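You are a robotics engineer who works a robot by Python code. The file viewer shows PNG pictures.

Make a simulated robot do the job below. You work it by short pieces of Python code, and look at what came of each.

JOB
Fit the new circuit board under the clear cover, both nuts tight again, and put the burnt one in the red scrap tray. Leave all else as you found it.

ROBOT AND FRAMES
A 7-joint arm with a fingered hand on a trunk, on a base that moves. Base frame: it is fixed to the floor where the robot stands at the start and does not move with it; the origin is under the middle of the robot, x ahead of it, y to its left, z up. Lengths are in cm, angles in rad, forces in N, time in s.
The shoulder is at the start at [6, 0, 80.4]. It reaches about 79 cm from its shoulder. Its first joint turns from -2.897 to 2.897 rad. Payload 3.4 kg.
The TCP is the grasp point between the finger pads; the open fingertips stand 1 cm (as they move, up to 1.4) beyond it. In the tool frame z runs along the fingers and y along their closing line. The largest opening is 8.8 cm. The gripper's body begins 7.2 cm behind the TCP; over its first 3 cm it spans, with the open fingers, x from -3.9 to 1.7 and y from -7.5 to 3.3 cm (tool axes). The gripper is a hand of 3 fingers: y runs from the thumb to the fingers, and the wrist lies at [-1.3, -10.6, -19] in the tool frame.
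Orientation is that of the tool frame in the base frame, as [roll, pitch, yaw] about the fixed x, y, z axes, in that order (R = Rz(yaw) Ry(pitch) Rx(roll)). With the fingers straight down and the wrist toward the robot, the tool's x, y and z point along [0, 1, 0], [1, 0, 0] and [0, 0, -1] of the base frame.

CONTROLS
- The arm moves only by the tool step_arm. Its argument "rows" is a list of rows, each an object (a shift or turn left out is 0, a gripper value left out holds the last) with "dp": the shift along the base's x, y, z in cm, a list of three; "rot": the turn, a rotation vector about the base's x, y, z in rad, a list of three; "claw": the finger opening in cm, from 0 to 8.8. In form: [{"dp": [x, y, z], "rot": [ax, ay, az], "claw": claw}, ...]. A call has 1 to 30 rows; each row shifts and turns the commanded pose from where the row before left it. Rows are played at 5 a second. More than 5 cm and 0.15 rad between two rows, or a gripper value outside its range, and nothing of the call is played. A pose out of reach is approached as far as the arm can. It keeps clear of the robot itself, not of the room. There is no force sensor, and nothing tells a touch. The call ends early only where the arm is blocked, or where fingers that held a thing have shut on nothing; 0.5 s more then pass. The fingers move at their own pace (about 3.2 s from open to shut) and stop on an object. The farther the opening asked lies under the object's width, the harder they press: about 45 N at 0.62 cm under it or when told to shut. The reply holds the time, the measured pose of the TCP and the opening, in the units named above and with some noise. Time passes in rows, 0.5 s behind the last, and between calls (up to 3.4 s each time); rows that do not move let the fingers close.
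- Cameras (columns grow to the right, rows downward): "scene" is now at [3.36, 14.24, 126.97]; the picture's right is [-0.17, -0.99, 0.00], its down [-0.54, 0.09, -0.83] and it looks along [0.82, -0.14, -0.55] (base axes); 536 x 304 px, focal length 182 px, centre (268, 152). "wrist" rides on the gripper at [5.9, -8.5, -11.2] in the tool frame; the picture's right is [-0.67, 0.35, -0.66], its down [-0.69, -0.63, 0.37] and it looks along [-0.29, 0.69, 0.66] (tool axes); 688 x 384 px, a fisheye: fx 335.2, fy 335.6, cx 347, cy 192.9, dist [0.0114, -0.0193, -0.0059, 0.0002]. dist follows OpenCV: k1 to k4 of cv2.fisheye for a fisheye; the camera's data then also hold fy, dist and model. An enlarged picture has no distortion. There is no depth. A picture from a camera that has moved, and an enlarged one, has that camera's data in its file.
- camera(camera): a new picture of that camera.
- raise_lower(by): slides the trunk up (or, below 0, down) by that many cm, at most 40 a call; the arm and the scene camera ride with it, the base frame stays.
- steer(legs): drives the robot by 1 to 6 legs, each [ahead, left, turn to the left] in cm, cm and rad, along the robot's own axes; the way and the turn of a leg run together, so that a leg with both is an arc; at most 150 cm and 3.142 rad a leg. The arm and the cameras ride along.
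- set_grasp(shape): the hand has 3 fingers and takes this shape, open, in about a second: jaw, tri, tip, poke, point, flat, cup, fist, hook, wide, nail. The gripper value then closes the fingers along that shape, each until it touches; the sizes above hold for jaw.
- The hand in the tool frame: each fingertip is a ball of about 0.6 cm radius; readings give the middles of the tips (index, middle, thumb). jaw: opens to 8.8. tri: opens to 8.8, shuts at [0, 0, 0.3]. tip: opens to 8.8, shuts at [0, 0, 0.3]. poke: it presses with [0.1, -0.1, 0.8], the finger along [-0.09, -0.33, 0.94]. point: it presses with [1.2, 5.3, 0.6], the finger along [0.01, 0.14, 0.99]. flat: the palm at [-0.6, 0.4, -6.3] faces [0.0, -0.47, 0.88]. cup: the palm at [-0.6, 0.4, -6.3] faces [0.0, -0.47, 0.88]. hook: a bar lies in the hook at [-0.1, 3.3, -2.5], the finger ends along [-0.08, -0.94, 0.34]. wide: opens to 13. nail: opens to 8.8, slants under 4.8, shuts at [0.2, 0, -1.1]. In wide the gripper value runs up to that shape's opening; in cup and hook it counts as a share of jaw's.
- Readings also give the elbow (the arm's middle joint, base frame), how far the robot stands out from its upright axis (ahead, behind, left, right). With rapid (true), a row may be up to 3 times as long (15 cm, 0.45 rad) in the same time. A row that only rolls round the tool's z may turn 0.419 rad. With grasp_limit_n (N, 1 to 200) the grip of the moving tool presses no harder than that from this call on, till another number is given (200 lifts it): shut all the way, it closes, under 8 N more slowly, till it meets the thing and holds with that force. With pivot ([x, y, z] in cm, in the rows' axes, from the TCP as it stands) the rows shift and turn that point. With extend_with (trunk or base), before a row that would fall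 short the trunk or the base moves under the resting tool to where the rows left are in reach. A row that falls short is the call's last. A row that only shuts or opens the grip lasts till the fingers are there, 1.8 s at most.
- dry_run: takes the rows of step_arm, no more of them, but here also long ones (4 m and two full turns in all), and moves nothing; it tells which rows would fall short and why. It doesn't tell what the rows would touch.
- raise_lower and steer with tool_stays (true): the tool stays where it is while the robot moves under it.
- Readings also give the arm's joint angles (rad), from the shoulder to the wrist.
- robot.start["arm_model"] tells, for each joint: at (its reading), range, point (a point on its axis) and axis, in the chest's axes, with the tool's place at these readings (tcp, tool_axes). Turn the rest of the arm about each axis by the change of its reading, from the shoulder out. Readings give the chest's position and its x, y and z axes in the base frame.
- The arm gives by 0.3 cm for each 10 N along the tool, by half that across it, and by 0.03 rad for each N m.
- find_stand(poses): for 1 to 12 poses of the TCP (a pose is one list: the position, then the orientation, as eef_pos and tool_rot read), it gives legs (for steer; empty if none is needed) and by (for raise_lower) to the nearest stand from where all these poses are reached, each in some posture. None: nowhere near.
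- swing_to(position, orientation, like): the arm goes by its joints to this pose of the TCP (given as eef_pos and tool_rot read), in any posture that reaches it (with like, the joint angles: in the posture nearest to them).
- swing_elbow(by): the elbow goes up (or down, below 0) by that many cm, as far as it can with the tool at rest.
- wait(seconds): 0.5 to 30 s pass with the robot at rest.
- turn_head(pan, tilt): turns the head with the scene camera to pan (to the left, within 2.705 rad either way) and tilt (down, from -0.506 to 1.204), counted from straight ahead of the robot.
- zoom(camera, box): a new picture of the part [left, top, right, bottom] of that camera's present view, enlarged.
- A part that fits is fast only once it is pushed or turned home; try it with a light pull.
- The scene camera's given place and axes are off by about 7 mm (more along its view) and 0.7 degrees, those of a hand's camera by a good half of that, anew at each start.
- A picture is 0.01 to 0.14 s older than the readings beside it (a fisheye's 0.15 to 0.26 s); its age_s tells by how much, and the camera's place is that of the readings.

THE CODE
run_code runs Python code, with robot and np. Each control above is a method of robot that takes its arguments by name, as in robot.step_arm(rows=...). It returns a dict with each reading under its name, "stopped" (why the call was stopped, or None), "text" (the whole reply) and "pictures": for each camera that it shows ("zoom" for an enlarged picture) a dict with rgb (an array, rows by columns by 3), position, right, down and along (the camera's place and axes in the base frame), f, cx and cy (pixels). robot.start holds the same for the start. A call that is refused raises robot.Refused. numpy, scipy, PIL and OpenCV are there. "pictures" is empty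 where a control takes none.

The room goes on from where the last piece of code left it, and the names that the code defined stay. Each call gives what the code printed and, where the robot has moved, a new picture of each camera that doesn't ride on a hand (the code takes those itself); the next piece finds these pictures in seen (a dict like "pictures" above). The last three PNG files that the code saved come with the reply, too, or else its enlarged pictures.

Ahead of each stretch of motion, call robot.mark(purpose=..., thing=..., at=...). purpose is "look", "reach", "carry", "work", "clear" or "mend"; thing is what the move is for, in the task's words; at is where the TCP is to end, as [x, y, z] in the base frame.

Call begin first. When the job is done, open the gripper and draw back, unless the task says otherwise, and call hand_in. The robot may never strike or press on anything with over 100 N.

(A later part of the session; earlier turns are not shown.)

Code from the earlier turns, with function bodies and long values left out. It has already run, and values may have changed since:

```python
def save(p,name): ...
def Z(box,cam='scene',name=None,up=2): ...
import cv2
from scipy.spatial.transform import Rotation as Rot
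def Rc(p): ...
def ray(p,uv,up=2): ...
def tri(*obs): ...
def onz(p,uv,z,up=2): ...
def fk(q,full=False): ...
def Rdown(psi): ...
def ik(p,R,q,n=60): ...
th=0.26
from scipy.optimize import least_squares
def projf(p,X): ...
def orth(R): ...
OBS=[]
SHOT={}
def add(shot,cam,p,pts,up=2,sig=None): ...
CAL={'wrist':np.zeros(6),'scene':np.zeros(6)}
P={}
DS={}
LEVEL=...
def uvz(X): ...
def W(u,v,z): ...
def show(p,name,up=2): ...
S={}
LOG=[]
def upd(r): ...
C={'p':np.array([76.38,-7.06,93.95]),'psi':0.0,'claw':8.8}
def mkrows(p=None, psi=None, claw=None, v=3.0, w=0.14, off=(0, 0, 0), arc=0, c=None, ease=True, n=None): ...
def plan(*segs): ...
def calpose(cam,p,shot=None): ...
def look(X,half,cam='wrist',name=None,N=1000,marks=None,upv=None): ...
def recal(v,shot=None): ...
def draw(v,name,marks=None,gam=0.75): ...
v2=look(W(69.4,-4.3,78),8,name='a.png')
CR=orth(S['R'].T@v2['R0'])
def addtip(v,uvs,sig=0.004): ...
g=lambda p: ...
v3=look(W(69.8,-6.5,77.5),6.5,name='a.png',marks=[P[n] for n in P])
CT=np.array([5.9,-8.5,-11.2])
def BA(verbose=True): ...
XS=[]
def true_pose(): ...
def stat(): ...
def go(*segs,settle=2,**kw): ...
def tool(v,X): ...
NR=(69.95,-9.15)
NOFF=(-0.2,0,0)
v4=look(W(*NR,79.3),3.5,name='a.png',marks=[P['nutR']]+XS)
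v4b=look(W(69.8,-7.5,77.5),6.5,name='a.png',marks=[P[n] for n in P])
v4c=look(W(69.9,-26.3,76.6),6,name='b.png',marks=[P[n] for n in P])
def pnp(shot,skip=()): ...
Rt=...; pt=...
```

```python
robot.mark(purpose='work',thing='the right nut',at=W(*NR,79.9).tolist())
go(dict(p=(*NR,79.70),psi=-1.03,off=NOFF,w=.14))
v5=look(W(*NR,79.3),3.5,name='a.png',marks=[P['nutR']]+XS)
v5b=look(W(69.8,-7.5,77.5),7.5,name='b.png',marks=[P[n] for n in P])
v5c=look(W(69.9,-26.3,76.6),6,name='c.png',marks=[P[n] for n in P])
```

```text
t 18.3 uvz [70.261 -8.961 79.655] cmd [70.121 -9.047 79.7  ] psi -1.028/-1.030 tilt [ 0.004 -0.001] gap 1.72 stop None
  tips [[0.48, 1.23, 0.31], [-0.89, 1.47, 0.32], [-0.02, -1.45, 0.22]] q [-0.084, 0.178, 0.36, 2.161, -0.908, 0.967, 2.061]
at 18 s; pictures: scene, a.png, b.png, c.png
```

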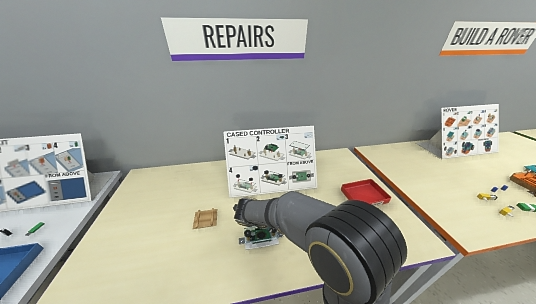

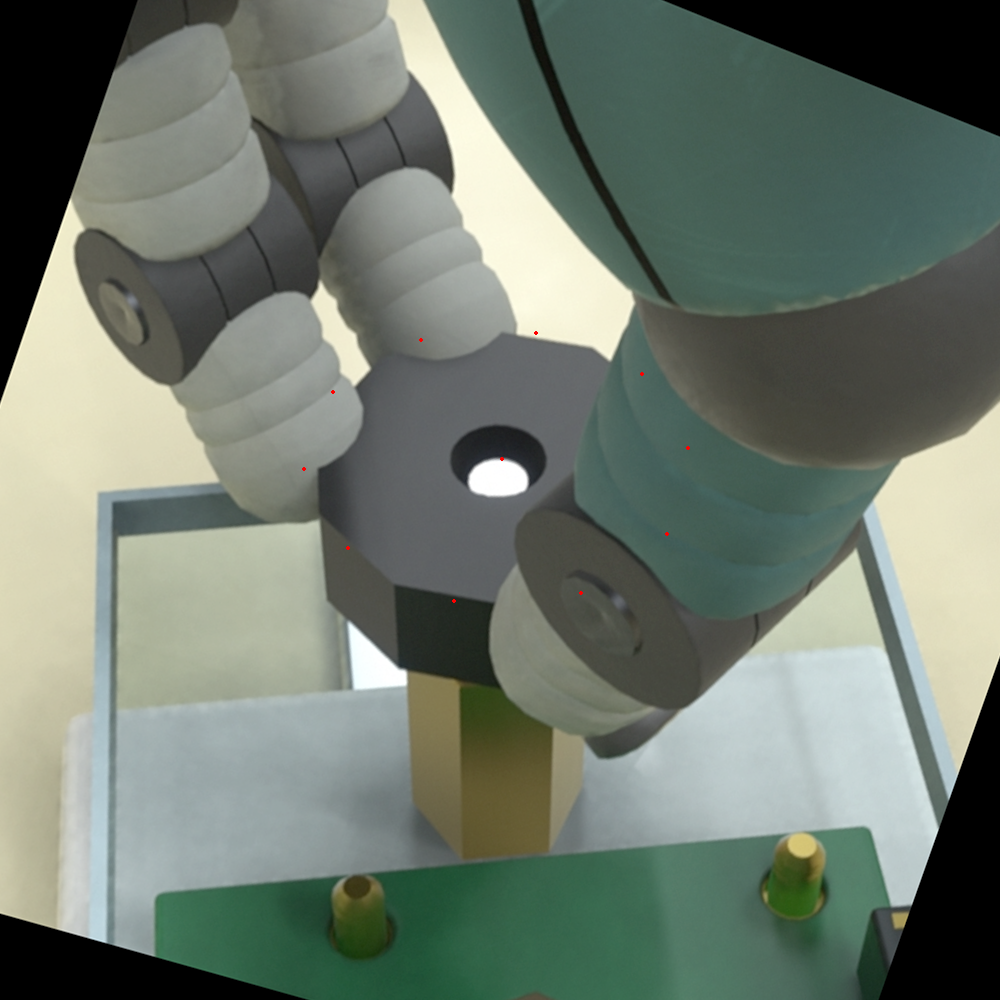

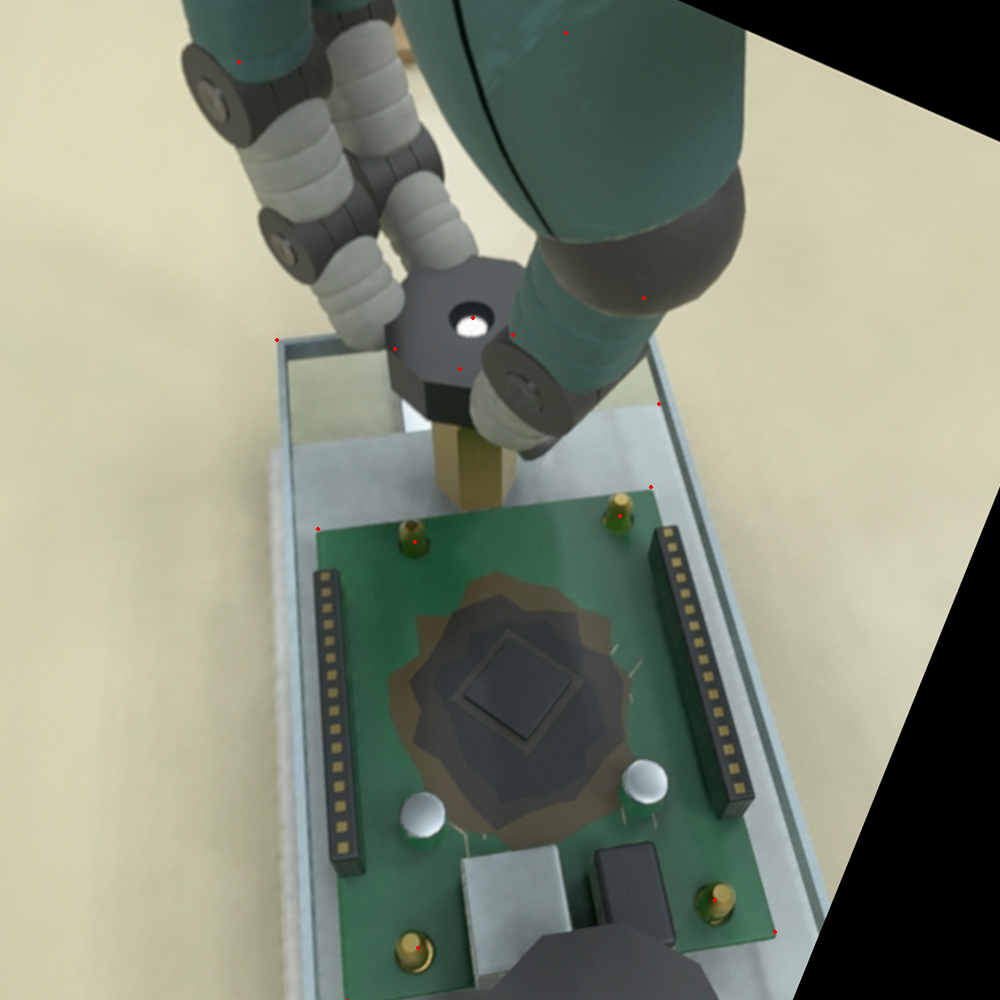

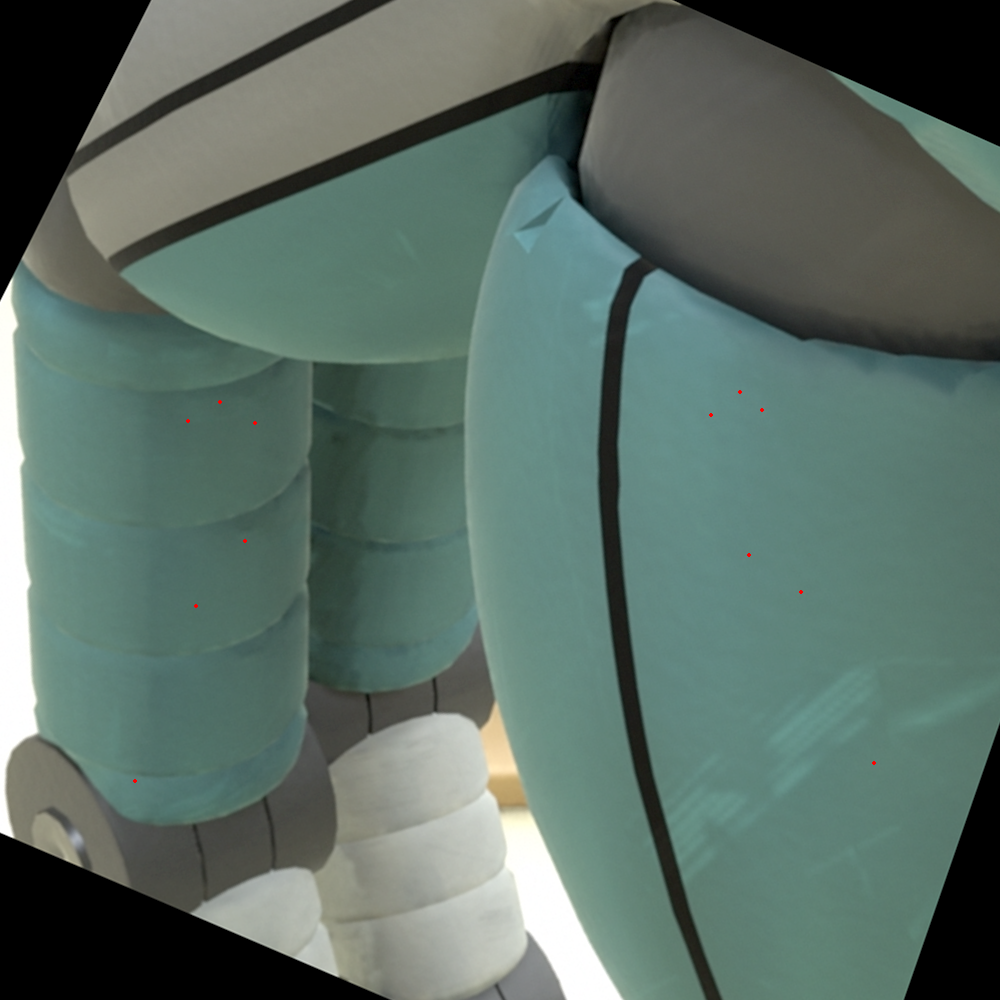

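```python
add('w5','wrist',v5b,dict(covFR=(277,341),oh4=(414,543),oh3=(618,520),oh1=(415,952),oh2=(715,904),ob4=(317,531),ob3=(652,490),ob2=(776,937),p4=(412,526),p3=(621,499),p1=(411,941),p2=(723,892)),up=1)
add('w5','wrist',v5,dict(studR=(498,480),p4=(357,886),p3=(802,846),oh4=(362,931),oh3=(794,890)),up=1)
add('w4','wrist',v4,dict(studR=(505,498),p4=(768,801)),up=1)
add('w3','wrist',v3,dict(studR=(285,472),p4=(469,604),p2=(780,302),p1=(906,512),p3=(392,411)),up=1)
add('w2','wrist',v2,dict(studR=(239,625),studL=(828,386),p2=(649,350),p1=(744,560),p3=(321,479),p4=(396,663)),up=1)
LEVEL+= [['p1','p2','p3','p4'],['studL','studR']]
go(dict(p=(*NR,79.82),psi=0.85,off=NOFF,w=.145))
v6=look(W(*NR,79.3),3.5,name='a.png',marks=[P['nutR']])
v6b=look(W(69.8,-5,77.5),9,name='b.png',marks=[P[n] for n in P]);save(v6['full'],'c.png')
```

```text
t 22.0 uvz [69.582 -8.908 79.695] cmd [69.8   -9.018 79.82 ] psi 0.849/0.850 tilt [-0.001 -0.004] gap 1.74 stop None
  tips [[0.48, 1.23, 0.31], [-0.89, 1.47, 0.32], [0.13, -1.4, 0.23]] q [-0.524, 0.101, -0.661, 2.269, 1.051, 0.684, -1.784]
at 22 s; pictures: scene, a.png, b.png, c.png
```

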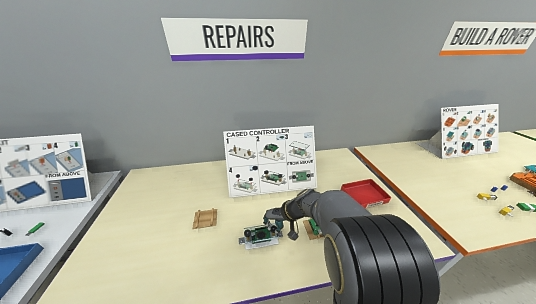

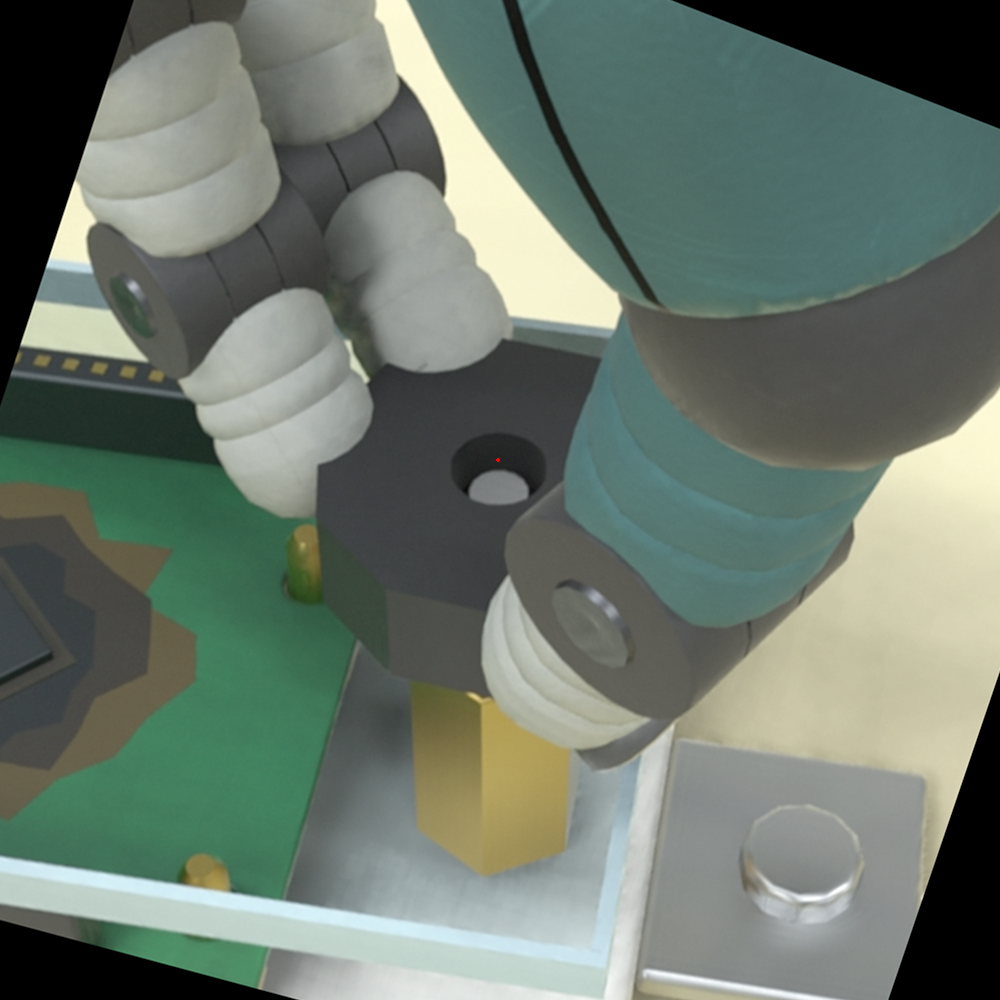

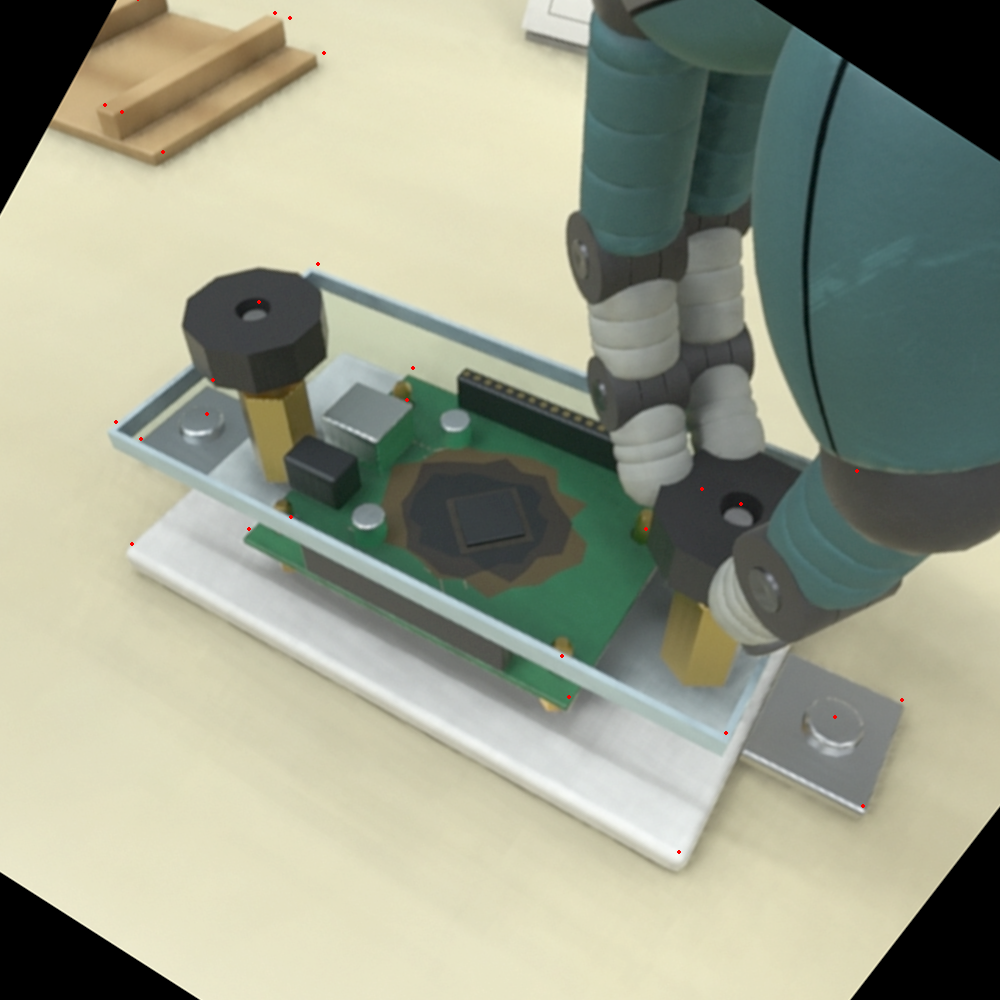

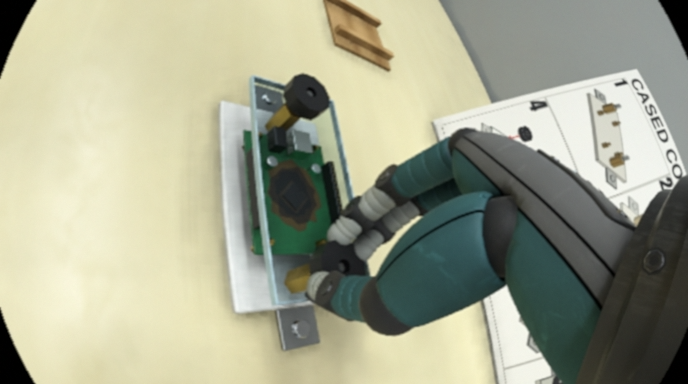

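```python
add('w6','wrist',v6b,dict(nutL=(253,309),covNL=(109,431),covFL=(312,268),covNR=(724,737),scrL=(201,420),ob2=(243,537),ob1=(408,375),ob3=(568,705),tabRF=(903,702),tabRN=(863,810),tabLF=(207,386),restNR=(157,157),restFR=(316,58),railRN1=(98,111),railRN2=(115,118),railRF1=(266,17),railRF2=(282,22)),up=1)
add('w6','wrist',v6,dict(studR=(499,492),p4=(305,533),p3=(202,866),scrR=(804,851)),up=1)
for a in (2.6,2.8,3.0,3.2):
    rows,c=plan(dict(p=(*NR,79.95),psi=a,off=NOFF,w=.145));print(a,robot.dry_run(rows=rows)['text'][:200])
go(dict(p=(*NR,79.95),psi=2.6,off=NOFF,w=.145))
v7=look(W(*NR,79.3),3.5,name='a.png',marks=[P['nutR']])
v7b=look(W(69.8,-5,77.5),9,name='b.png',marks=[P[n] for n in P]);print(S['text'])
```

```text
2.6 every row is in reach
fingertips at the last pose, as now bent (base frame): [[68.6, 8.9, 79.6], [68.8, 10.3, 79.6], [71.3, 8.5, 79.7]]
2.8 every row is in reach
fingertips at the last pose, as now bent (base frame): [[68.7, 8.6, 79.6], [68.6, 10.0, 79.6], [71.4, 8.8, 79.7]]
3.0 every row is in reach
fingertips at the last pose, as now bent (base frame): [[68.8, 8.3, 79.6], [68.5, 9.7, 79.6], [71.5, 9.0, 79.7]]
3.2 every row is in reach
fingertips at the last pose, as now bent (base frame): [[69.0, 8.1, 79.7], [68.4, 9.4, 79.7], [71.5, 9.3, 79.8]]
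t 25.6 uvz [69.848 -9.548 79.785] cmd [69.847 -9.321 79.95 ] psi 2.603/2.600 tilt [ 0.002 -0.001] gap 1.77 stop None
  tips [[0.61, 1.32, 0.29], [-0.95, 1.59, 0.28], [0.01, -1.43, 0.2]] q [-0.332, 0.637, -0.443, 1.529, 0.51, 1.656, -2.836]
clock: 25.6
eef_pos: [69.99, 8.78, 79.75]
tool_rot: [-3.139, 0.001, -1.852]
finger_gap: 1.77
shape: jaw
fingertips: [[0.61, 1.32, 0.29], [-0.95, 1.59, 0.28], [0.01, -1.43, 0.2]]
joint angles: [-0.332, 0.637, -0.443, 1.529, 0.51, 1.656, -2.836]
elbow: [52.17, 3.74, 111.76]
joints allow a turn about the tool's z of: [2.269, -1.222]
trunk travel left (down, up): [-39.7, 19.3]
robot x, y, heading: [30.36, -6.03, 0.26]
stands out: [57.3, 26.8, 27.9, 24.8]
chest position: [30.54, -6.26, 92.46]
chest axes: [[0.9665, 0.2566, 0.0002], [-0.2566, 0.9665, -0.0003], [-0.0003, 0.0003, 1.0]]
head pan, tilt: [-0.169, 0.585]
at 26 s; pictures: scene, a.png, b.png
```

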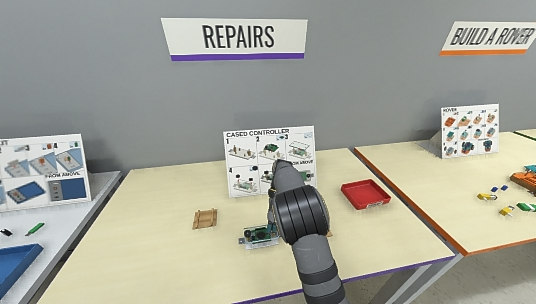

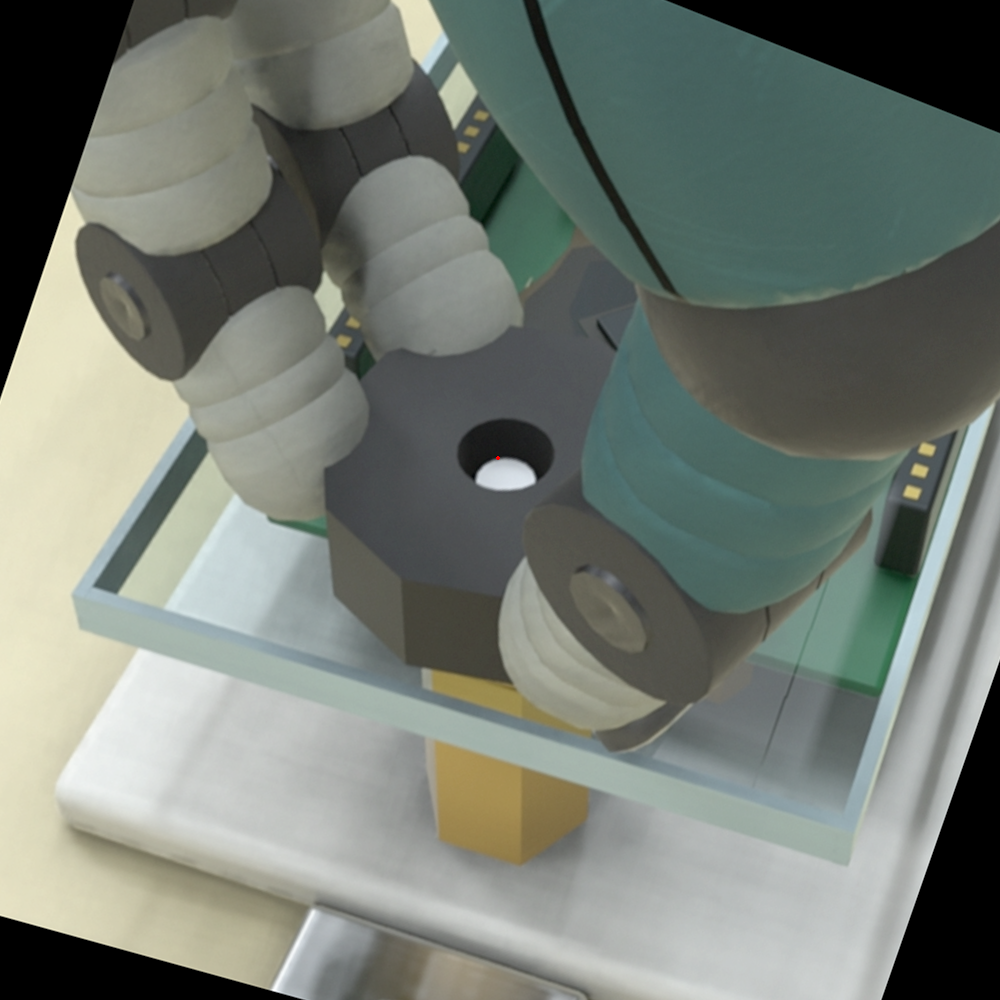

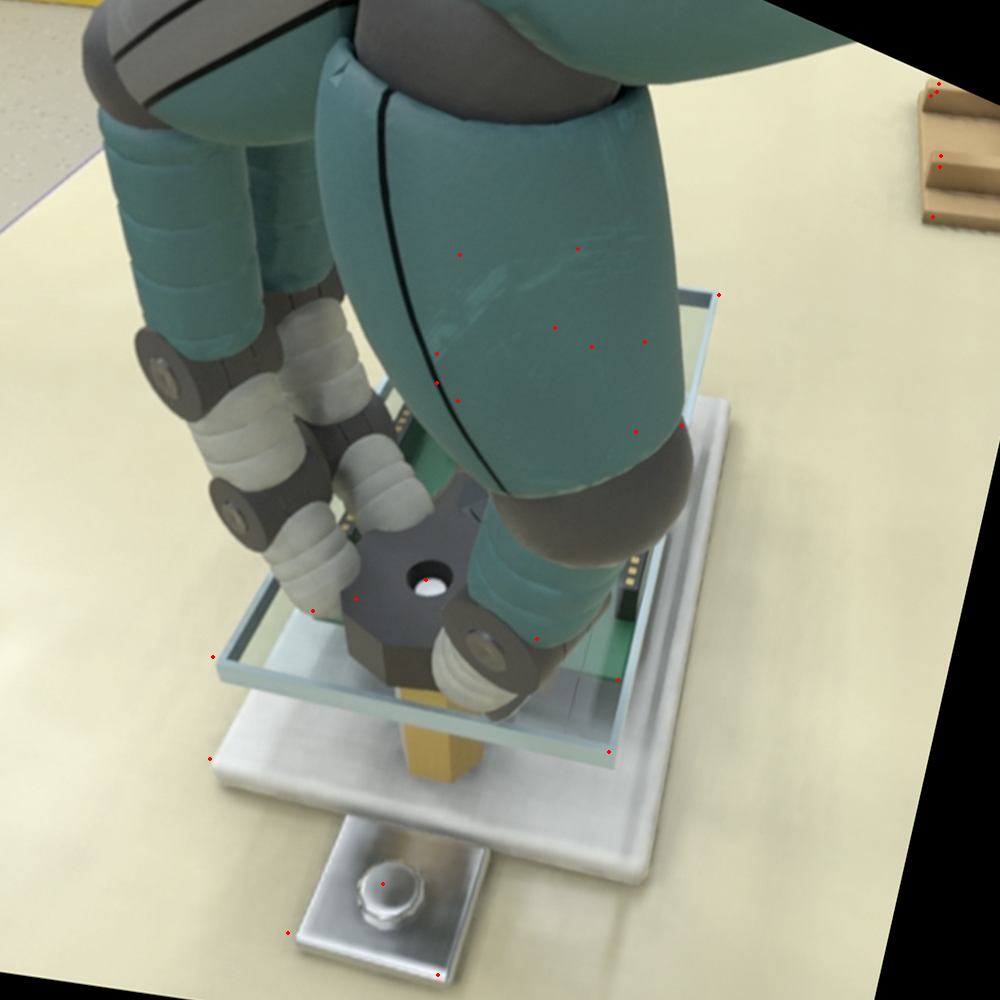

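```python
add('w7','wrist',v7b,dict(covFL=(718,290),scrR=(389,888),tabRN=(296,939),tabRF=(448,977),restNR=(923,214),railRN1=(932,152),railRN2=(932,163)),up=1)
add('w7','wrist',v7,dict(studR=(506,480),covNR=(74,594),covFR=(856,828),ob4=(886,693)),up=1)
def fuse(shot,v,free):
    s=v['S'];ts=[np.array(v['pos0']),s['p']+s['R']@CT];Rs=[orth(v['R0']),s['R']@CR];
    Rcmd=Rdown(th+v['C']['psi'])
    if free: ts.append(v['C']['p']+Rcmd@CT)
    Rs.append(Rcmd@CR)
    SHOT[shot]=('wrist',np.mean(ts,0),orth(np.sum(Rs,0)))
VS=dict(w2=v2,w3=v3,w4=v4,w5=v5,w6=v6,w7=v7)
CR=orth(sum(v['S']['R'].T@orth(v['R0']) for v in VS.values())+sum(Rdown(th+v['C']['psi']).T@orth(v['R0']) for v in VS.values()));print(CR)
v2['C']['p']=v2['C']['p']+W(0.016,0.17,0.05)
for k,v in VS.items(): fuse(k,v,k in('w2','w3'))
def calpose(cam,p,shot=None):
    if shot in SHOT: _,t0,R0=SHOT[shot]
    else: R0=orth(p.get('R0',Rc(p)));t0=np.array(p.get('pos0',p['position']),float)
    e=CAL[cam]+(DS[shot] if shot in DS else 0)
    return t0+R0@e[:3],R0@Rot.from_rotvec(e[3:]).as_matrix()
class LD(dict):
    def get(s,k,d=None): return dict.get(s,k,2.5)
LOOSE=LD({'w1':5,'s1':4,'w2':10,'w0':4,'s0':4})
BA(True)
for k,v in VS.items():
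    pt,Rt=pnp(k);print('    cmd',uvz(v['C']['p']-pt),'eef',uvz(v['S']['p']-pt),'cam',uvz(v['pos0']-Rt@CT-pt),'stud in tool',(P['studR']-pt)@Rt)
```

```text
[[-0.671 -0.685 -0.285]
 [ 0.349 -0.63   0.694]
 [-0.655  0.366  0.661]]
cal {'wrist': array([ 0.022, -0.103,  0.583,  0.007, -0.006,  0.003]), 'scene': array([ 0.387, -0.071,  0.553, -0.001,  0.006, -0.001])} sd [0.046 0.05  0.077 0.003 0.002 0.003] rms 0.9885506168995382 odo [0.022 0.034 0.009] tips [-0.5  0.8 -0.  -0.3  0.3 -0.   1.7  0.8 -0.1]
bad [('w1', 'ob3', np.float64(3.3)), ('w3', 'covFR', np.float64(3.2)), ('w7', 'covNR', np.float64(3.3))]
shots {'s0': 0.6, 'w0': 1.1, 'w1': 1.8, 's1': 0.7, 'w2': 0.6, 'w3': 2.0, 'w4': 3.1, 'w5': 1.2, 'w6': 3.5, 'w7': 5.7}
baseNL [66.334  1.438 75.675] [0.09 0.07 0.12]
baseNR [ 66.428 -10.34   75.64 ] [0.06 0.04 0.1 ]
covFL [72.748  1.406 78.479] [0.06 0.06 0.08]
covFR [ 72.862 -10.293  78.468] [0.04 0.04 0.08]
covNL [67.013  1.422 78.469] [0.06 0.06 0.08]
covNR [ 67.068 -10.335  78.478] [0.04 0.04 0.08]
crFL [ 73.962 -21.9    75.589] [0.06 0.06 0.08]
crFR [ 74.01  -30.825  75.596] [0.09 0.09 0.08]
crNL [ 66.072 -21.943  75.592] [0.06 0.06 0.08]
crNR [ 66.103 -30.844  75.604] [0.09 0.09 0.08]
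nb1 [ 66.66  -23.733  76.697] [0.06 0.06 0.08]
nb2 [ 66.672 -29.061  76.699] [0.08 0.08 0.08]
nb3 [ 73.418 -29.022  76.698] [0.08 0.08 0.08]
nb4 [ 73.384 -23.686  76.691] [0.06 0.06 0.08]
nh1 [ 67.127 -24.601  76.7  ] [0.07 0.06 0.08]
nh2 [ 67.136 -28.391  76.698] [0.08 0.08 0.08]
nh3 [ 72.934 -28.367  76.699] [0.08 0.08 0.08]
nh4 [ 72.912 -25.178  76.702] [0.07 0.07 0.08]
nutL [69.903  0.255 79.716] [0.05 0.06 0.08]
nutR [69.936 -9.132 79.718] [0.04 0.03 0.08]
ob1 [72.546 -1.063 76.784] [0.05 0.05 0.08]
ob2 [67.248 -1.073 76.786] [0.05 0.05 0.08]
ob3 [67.293 -7.837 76.786] [0.04 0.04 0.08]
ob4 [72.615 -7.817 76.787] [0.04 0.04 0.08]
oh1 [71.691 -1.536 76.796] [0.05 0.05 0.08]
oh2 [67.894 -1.558 76.794] [0.05 0.05 0.08]
oh3 [67.93  -7.352 76.793] [0.04 0.04 0.08]
oh4 [71.134 -7.338 76.79 ] [0.04 0.04 0.08]
p1 [71.706 -1.55  77.396] [0.05 0.05 0.08]
p2 [67.908 -1.57  77.389] [0.05 0.05 0.08]
p3 [67.929 -7.365 77.38 ] [0.04 0.04 0.08]
p4 [71.127 -7.333 77.392] [0.04 0.04 0.08]
railLF1 [85.609 19.664 76.524] [0.16 0.16 0.09]
railLF2 [85.57  18.923 76.524] [0.16 0.16 0.09]
railLN1 [77.745 19.598 76.524] [0.14 0.15 0.09]
railLN2 [77.7   18.855 76.523] [0.14 0.14 0.09]
railRF1 [85.611 14.105 76.525] [0.13 0.14 0.09]
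railRF2 [85.574 13.359 76.525] [0.13 0.14 0.09]
railRN1 [77.763 14.01  76.524] [0.11 0.12 0.09]
railRN2 [77.742 13.272 76.521] [0.11 0.12 0.09]
restFL [85.583 20.964 75.591] [0.16 0.17 0.09]
restFR [85.617 12.077 75.591] [0.12 0.13 0.09]
restNL [77.745 20.894 75.591] [0.14 0.15 0.09]
restNR [77.757 11.937 75.592] [0.1  0.11 0.09]
scrL [69.873  2.749 75.712] [0.06 0.07 0.08]
scrR [ 69.94  -11.63   75.708] [0.04 0.03 0.08]
studL [69.894  0.285 79.447] [0.06 0.06 0.09]
studR [69.934 -9.139 79.53 ] [0.03 0.03 0.08]
tabLF [70.997  3.701 75.422] [0.07 0.07 0.08]
tabLN [68.706  3.678 75.42 ] [0.07 0.07 0.08]
tabRF [ 71.111 -12.544  75.421] [0.04 0.04 0.08]
tabRN [ 68.815 -12.576  75.417] [0.04 0.04 0.08]
w2 tcp [ 70.441 -15.888  89.515] psi -1.1984 tilt [ 0.001 -0.003] rms 1.06 dcam [ 0.04  -0.031 -0.039] [-0.002  0.001  0.002]
    cmd [-0.025  0.058  0.035] eef [-0.025  0.053  0.035] cam [-0.076  0.041 -0.005] stud in tool [ 1.988 -6.503  9.963]
w3 tcp [70.002 -9.236 83.007] psi -2.5981 tilt [0.002 0.001] rms 1.14 dcam [-0.031 -0.044  0.02 ] [ 0.002 -0.002  0.001]
    cmd [-0.001 -0.004 -0.007] eef [0.03  0.126 0.033] cam [ 0.02  -0.001 -0.048] stud in tool [-0.119  0.016  3.476]
w4 tcp [70.158 -9.408 79.68 ] psi -2.5955 tilt [-0.  0.] rms 0.96 dcam [-0.13  -0.09   0.025] [0.001 0.    0.003]
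    cmd [-0.105  0.087 -0.03 ] eef [ 0.069  0.215 -0.05 ] cam [ 0.194 -0.041  0.   ] stud in tool [-0.347  0.051  0.15 ]
w5 tcp [70.215 -8.953 79.691] psi -1.028 tilt [ 0.001 -0.008] rms 0.89 dcam [-0.025  0.047 -0.02 ] [-0.007  0.001  0.002]
    cmd [-0.094 -0.094  0.009] eef [ 0.041  0.063 -0.061] cam [ 0.025 -0.088  0.039] stud in tool [-0.336  0.013  0.162]
w6 tcp [69.69  -8.924 79.721] psi 0.8428 tilt [-0.002 -0.   ] rms 1.11 dcam [ 0.052  0.023 -0.066] [ 0.002  0.002 -0.006]
    cmd [ 0.109 -0.094  0.099] eef [ 0.017 -0.007  0.179] cam [-0.107 -0.011 -0.03 ] stud in tool [-0.326  0.002  0.19 ]
w7 tcp [69.795 -9.471 79.755] psi 2.5897 tilt [-0.002  0.   ] rms 1.75 dcam [-0.133 -0.001 -0.042] [ 0.001  0.004 -0.011]
    cmd [0.052 0.149 0.195] eef [ 0.1   -0.037 -0.005] cam [ 0.128 -0.009  0.06 ] stud in tool [-0.356  0.055  0.224]
at 26 s; pictures: none, as the robot has not moved
```

```python
NR=(69.935,-9.14);NL=(69.90,0.265)
go(dict(p=(*NR,79.78),off=NOFF,claw=4.2,n=1),dict(claw=4.2),dict(psi=-2.427,off=NOFF,w=.149),settle=0)
go(dict(claw=1.5),dict(),settle=0)
v8=look(W(*NR,79.3),3.5,name='a.png',marks=[P['nutR']])
```

```text
t 34.5 uvz [69.97  -9.513 79.846] cmd [70.066 -9.291 79.78 ] psi -2.429/-2.427 tilt [-0.002 -0.001] gap 4.22 stop None
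  tips [[0.52, 2.71, 0.34], [-0.9, 2.66, 0.27], [-0.07, -2.76, 0.25]] q [-0.072, 0.592, 0.278, 1.557, -0.37, 1.639, 2.876]
t 35.9 uvz [70.39  -9.606 79.713] cmd [70.066 -9.291 79.78 ] psi -2.430/-2.427 tilt [ 0.002 -0.003] gap 1.86 stop None
  tips [[0.34, 1.01, 0.17], [-0.88, 1.6, 0.27], [0.3, -1.18, 0.13]] q [-0.07, 0.593, 0.276, 1.553, -0.374, 1.639, 2.875]
at 36 s; pictures: scene, a.png
```

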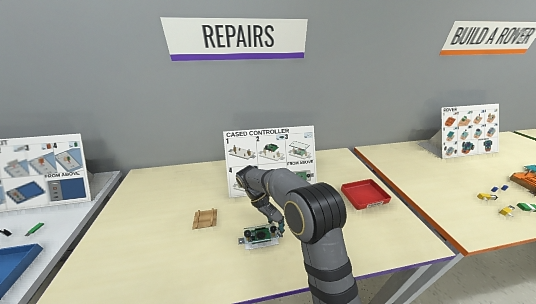

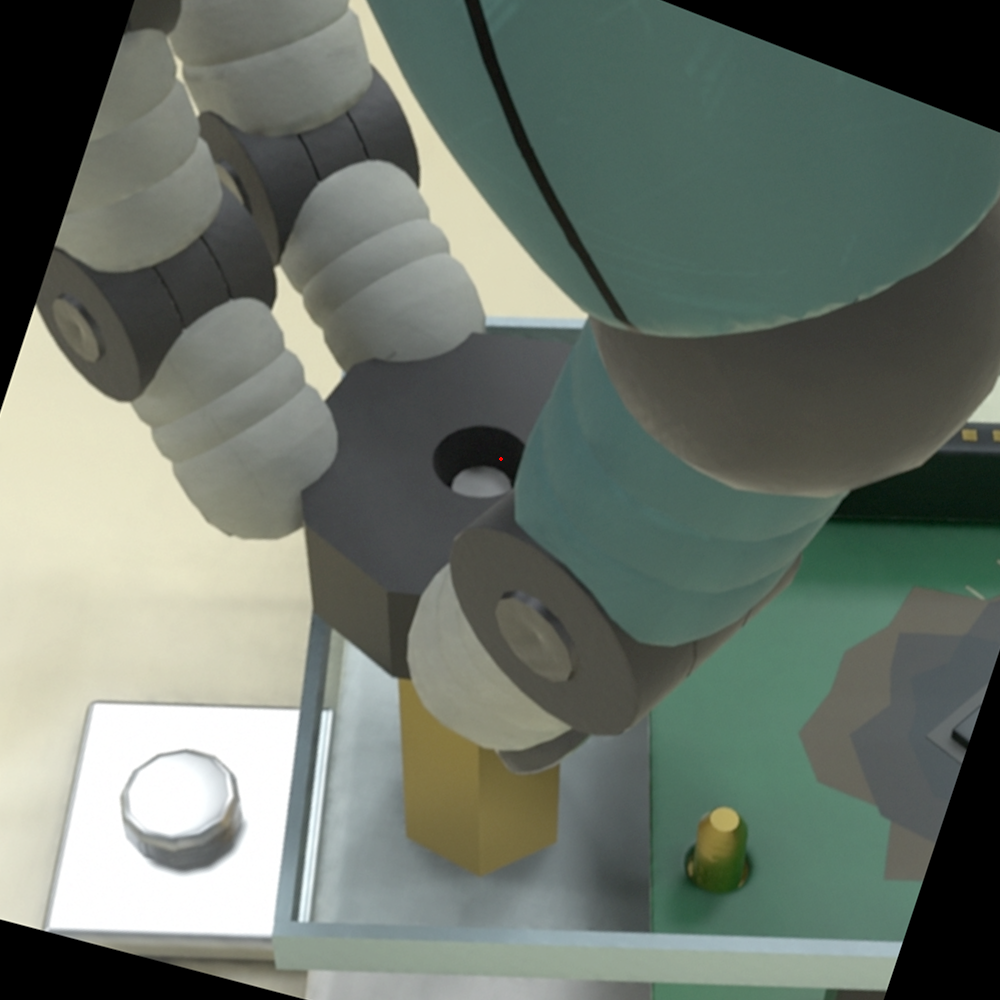

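```python
for L in LOG[2:]:
    p,R=fk(np.array(L['joint angles']));A=np.array([[0.9665,0.2566,0],[-.2566,.9665,0],[0,0,1]]).T
    print(L['clock'],uvz(A@p+np.array([30.49,-6.37,92.4])),round(np.arctan2(R[1,1],R[0,1]),4),R[:2,2],uvz(L['p']),L['chest position'],L['robot x, y, heading'])
v8b=look(W(69.8,-7.5,77.5),6.5,name='a.png',marks=[P[n] for n in P])
v8c=look(W(69.9,-26.3,76.6),6,name='b.png',marks=[P[n] for n in P])
```

```text
10.6 [70.005 -9.215 82.993] -2.5972 [ 0. -0.] [70.032 -9.11  83.05 ] [30.75, -6.31, 92.4] [30.36, -6.03, 0.26]
11.1 [70.003 -9.26  82.984] -2.5977 [-0.001  0.001] [70.032 -9.11  83.04 ] [30.75, -6.31, 92.4] [30.36, -6.03, 0.26]
14.6 [70.165 -9.325 79.779] -2.5957 [0.001 0.001] [70.227 -9.193 79.63 ] [30.76, -6.32, 92.35] [30.36, -6.03, 0.26]
18.3 [70.188 -8.967 79.707] -1.0265 [ 0.002 -0.001] [70.256 -8.89  79.63 ] [30.72, -6.28, 92.35] [30.36, -6.03, 0.26]
22.0 [69.677 -8.915 79.716] 0.8498 [-0.002 -0.001] [69.707 -8.93  79.9  ] [30.52, -6.3, 92.43] [30.36, -6.04, 0.26]
25.6 [69.793 -9.507 79.709] 2.601 [-0. -0.] [69.895 -9.508 79.75 ] [30.54, -6.26, 92.46] [30.36, -6.03, 0.26]
32.2 [70.216 -9.063 79.757] -1.388 [-0.001  0.004] [70.262 -8.985 79.75 ] [30.52, -6.22, 92.45] [30.36, -6.03, 0.26]
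34.5 [70.064 -9.372 79.765] -2.4272 [-0.    -0.002] [70.255 -9.438 79.66 ] [30.53, -6.3, 92.28] [30.36, -6.03, 0.26]
35.9 [70.233 -9.565 79.816] -2.4286 [ 0.004 -0.004] [70.424 -9.504 79.74 ] [30.7, -6.33, 92.37] [30.37, -6.04, 0.26]
at 36 s; pictures: a.png, b.png
```

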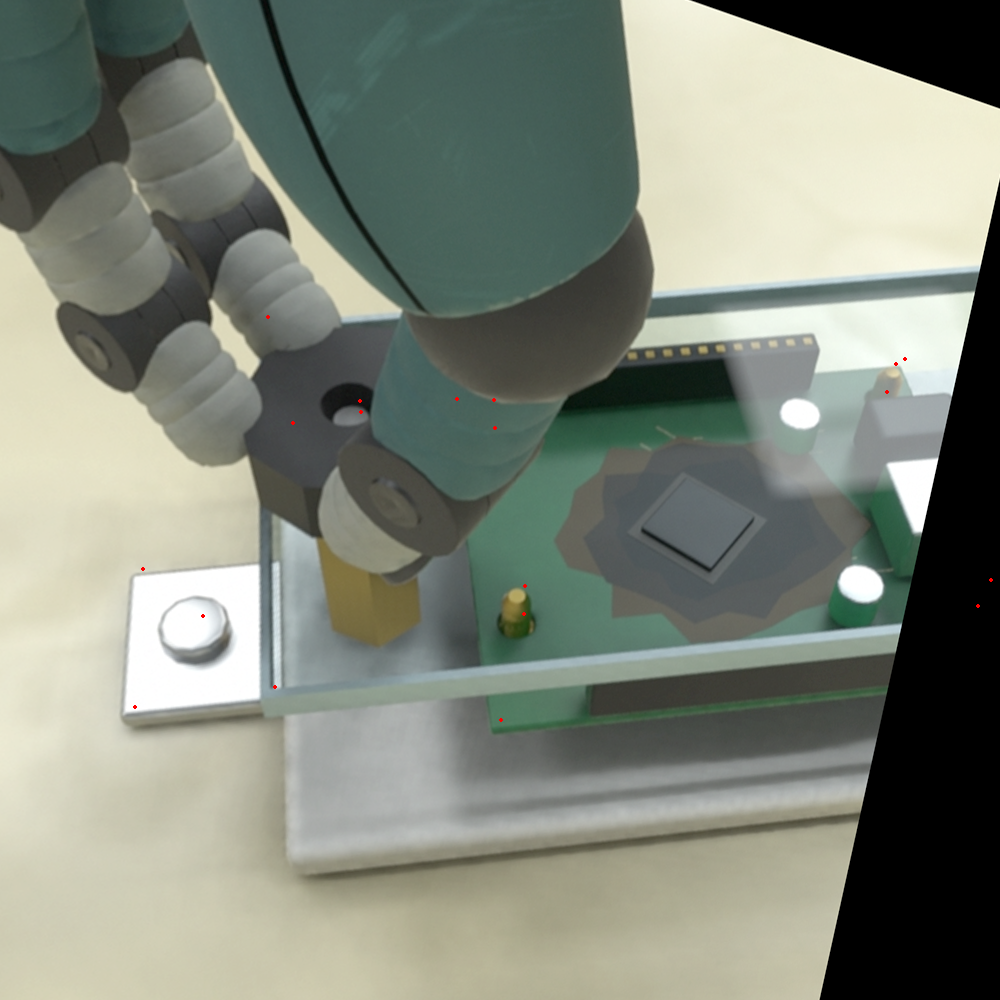

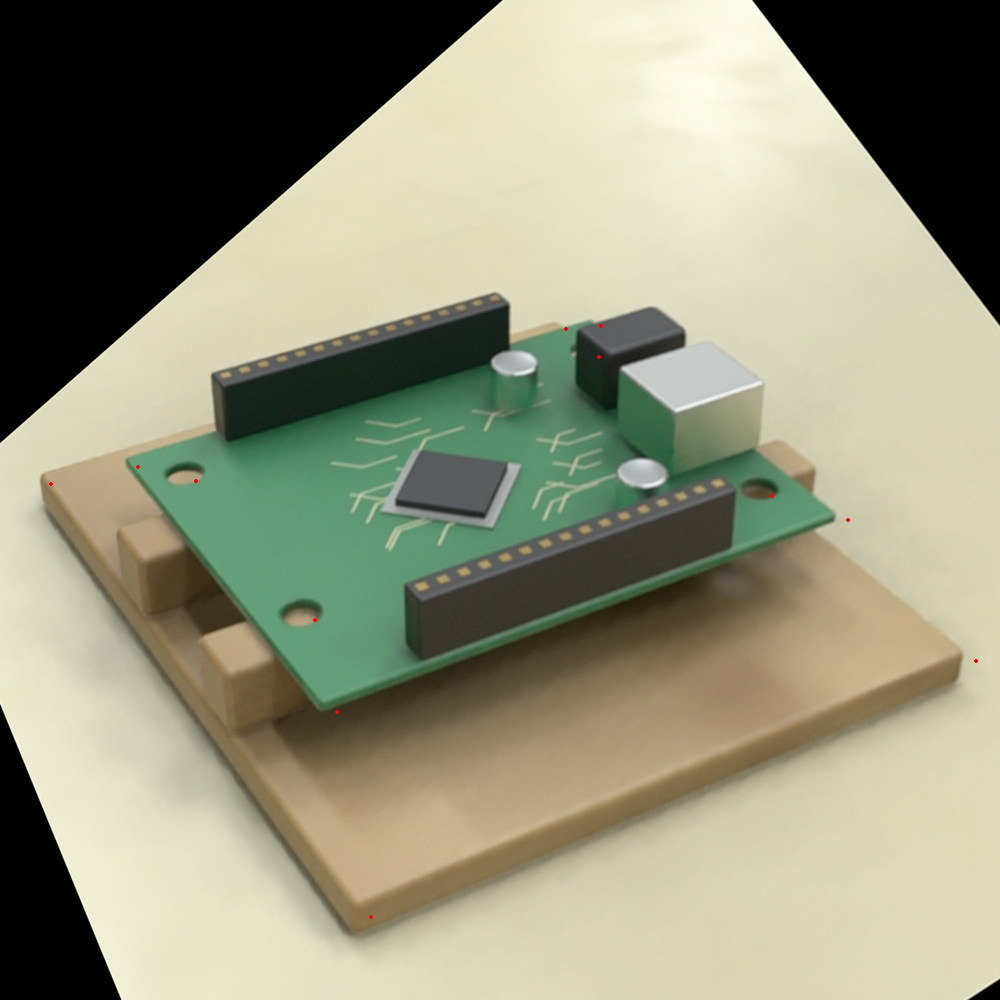

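```python
CH=np.array([30.49,-6.37,92.4]);CA=np.array([[0.9665,0.2566,0],[-.2566,.9665,0],[0,0,1]]).T;CA=orth(CA)
def true_pose(s=None):
    p,R=fk(np.array((s or S)['joint angles']));return CA@p+CH,orth(CA@R)
_cp=calpose
def look(X,half,cam='wrist',name=None,N=1000,marks=None,upv=None):
    X=np.array(X,float);p=dict(robot.camera(camera=cam)['pictures'][cam]);H,Wd=p['rgb'].shape[:2]
    if cam=='wrist':
        Rt=orth(S['Rt']+S['R']+orth(Rc(p))@CR.T+Rdown(th+C['psi']))
        pt=0.7*S['pt']+0.15*S['p']+0.15*(p['position']-Rt@CT);S['pf']=pt;S['Rf']=Rt
        p['pos0']=pt+Rt@CT;p['R0']=Rt@CR
    else: p['pos0']=p['position'];p['R0']=Rc(p)
    t,R=calpose(cam,p);a=X-t;dist=np.linalg.norm(a);a/=dist
    dn=-np.array([0,0,1.]) if upv is None else -np.array(upv,float)
    rt=np.cross(dn,a);rt/=np.linalg.norm(rt);dn=np.cross(a,rt);Rw=np.c_[rt,dn,a]
    q=dict(p);q.update(position=t,right=R[:,0],down=R[:,1],along=R[:,2])
    ang=np.linspace(0,6.28,24);uv=projf(q,X+half*(np.outer(np.cos(ang),rt)+np.outer(np.sin(ang),dn)))
    box=[max(0,int(uv[:,0].min())),max(0,int(uv[:,1].min())),min(Wd,int(uv[:,0].max())+1),min(H,int(uv[:,1].max())+1)]
    z=robot.zoom(camera=cam,box=box)['pictures']['zoom']
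    f=N/2*dist/half;Rv=R.T@Rw
    Kz=np.array([[z['f'],0,z['cx']-.5],[0,z['f'],z['cy']-.5],[0,0,1]]);Kv=np.array([[f,0,N/2-.5],[0,f,N/2-.5],[0,0,1]])
    im=cv2.warpPerspective(z['rgb'],Kz@Rv@np.linalg.inv(Kv),(N,N),flags=cv2.INTER_CUBIC|cv2.WARP_INVERSE_MAP)
    v=dict(rgb=im,position=t,right=rt,down=dn,along=a,f=f,cx=N/2,cy=N/2,Rv=Rv,R0=p['R0'],pos0=p['pos0'],cam=cam,full=p,S=dict(S),C=dict(C))
    if name: draw(v,name,marks)
    return v
def tool(v,X): return (np.array(X)-v['S']['pf'])@v['S']['Rf']
NOFF=(0.0,0,0)
robot.mark(purpose='mend',thing='the right nut',at=W(*NR,79.75).tolist())
go(dict(claw=3.4),dict(p=(*NR,79.75),off=NOFF,n=1),dict(),dict(claw=1.5),dict(),settle=0)
v8=look(W(*NR,79.3),3.5,name='a.png',marks=[P['nutR'],P['studR'],P['p4']]);print(tool(v8,P['studR']))
```

```text
t 39.3 uvz [70.025 -9.175 79.737] cmd [69.935 -9.14  79.75 ] psi -2.429/-2.427 tilt [ 0.004 -0.   ] gap 1.7 stop None
  tips [[0.51, 1.5, 0.3], [-0.91, 1.41, 0.17], [-0.09, -1.52, 0.2]] q [-0.075, 0.59, 0.279, 1.56, -0.367, 1.635, 2.882]
[-0.053  0.05   0.176]
at 39 s; pictures: scene, a.png
```

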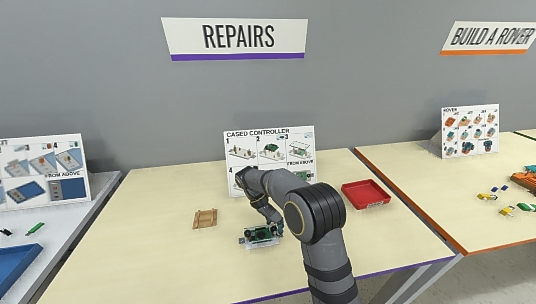

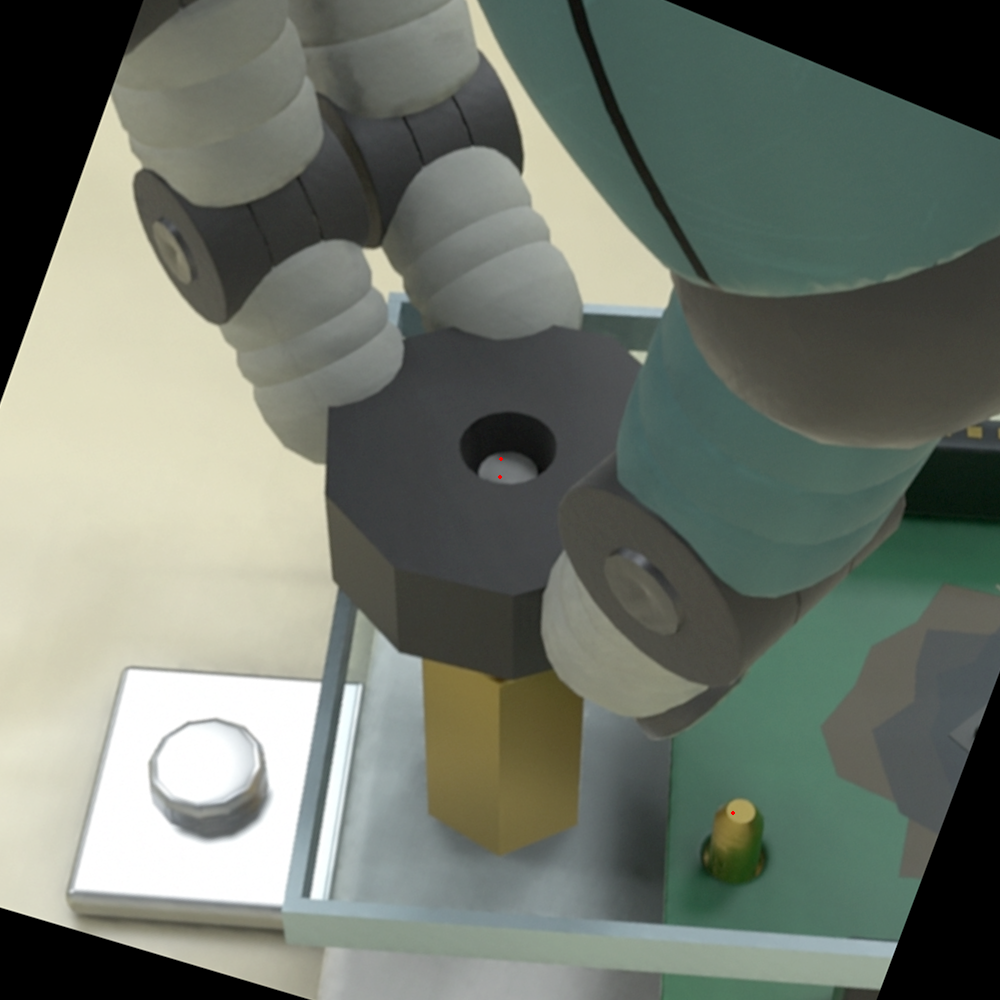

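```python
robot.mark(purpose='work',thing='the right nut',at=W(*NR,80.1).tolist())
go(dict(p=(*NR,80.05),psi=0.1,w=.145),settle=0)
v9=look(W(*NR,79.3),3.5,name='a.png',marks=[P['nutR'],P['studR'],P['p4']])
if S['pf'][2]<79.95:
    go(dict(p=(*NR,80.15),psi=2.6,w=.145),settle=1)
    v10=look(W(*NR,79.3),3.5,name='b.png',marks=[P['nutR'],P['studR'],P['p4']])
```

```text
t 44.0 uvz [69.936 -9.215 79.839] cmd [69.935 -9.14  80.05 ] psi 0.095/0.100 tilt [0.003 0.001] gap 1.78 stop None
  tips [[0.51, 1.5, 0.3], [-0.92, 1.34, 0.25], [-0.03, -1.47, 0.24]] q [-0.232, -0.072, -0.131, 2.44, -0.087, 0.124, 0.086]
t 48.8 uvz [69.948 -9.201 80.026] cmd [69.935 -9.14  80.15 ] psi 2.598/2.600 tilt [-0.     0.001] gap 1.71 stop None
  tips [[0.6, 1.52, 0.31], [-0.91, 1.35, 0.15], [-0.19, -1.4, 0.17]] q [-0.344, 0.639, -0.454, 1.518, 0.52, 1.667, -2.829]
at 49 s; pictures: scene, a.png, b.png
```

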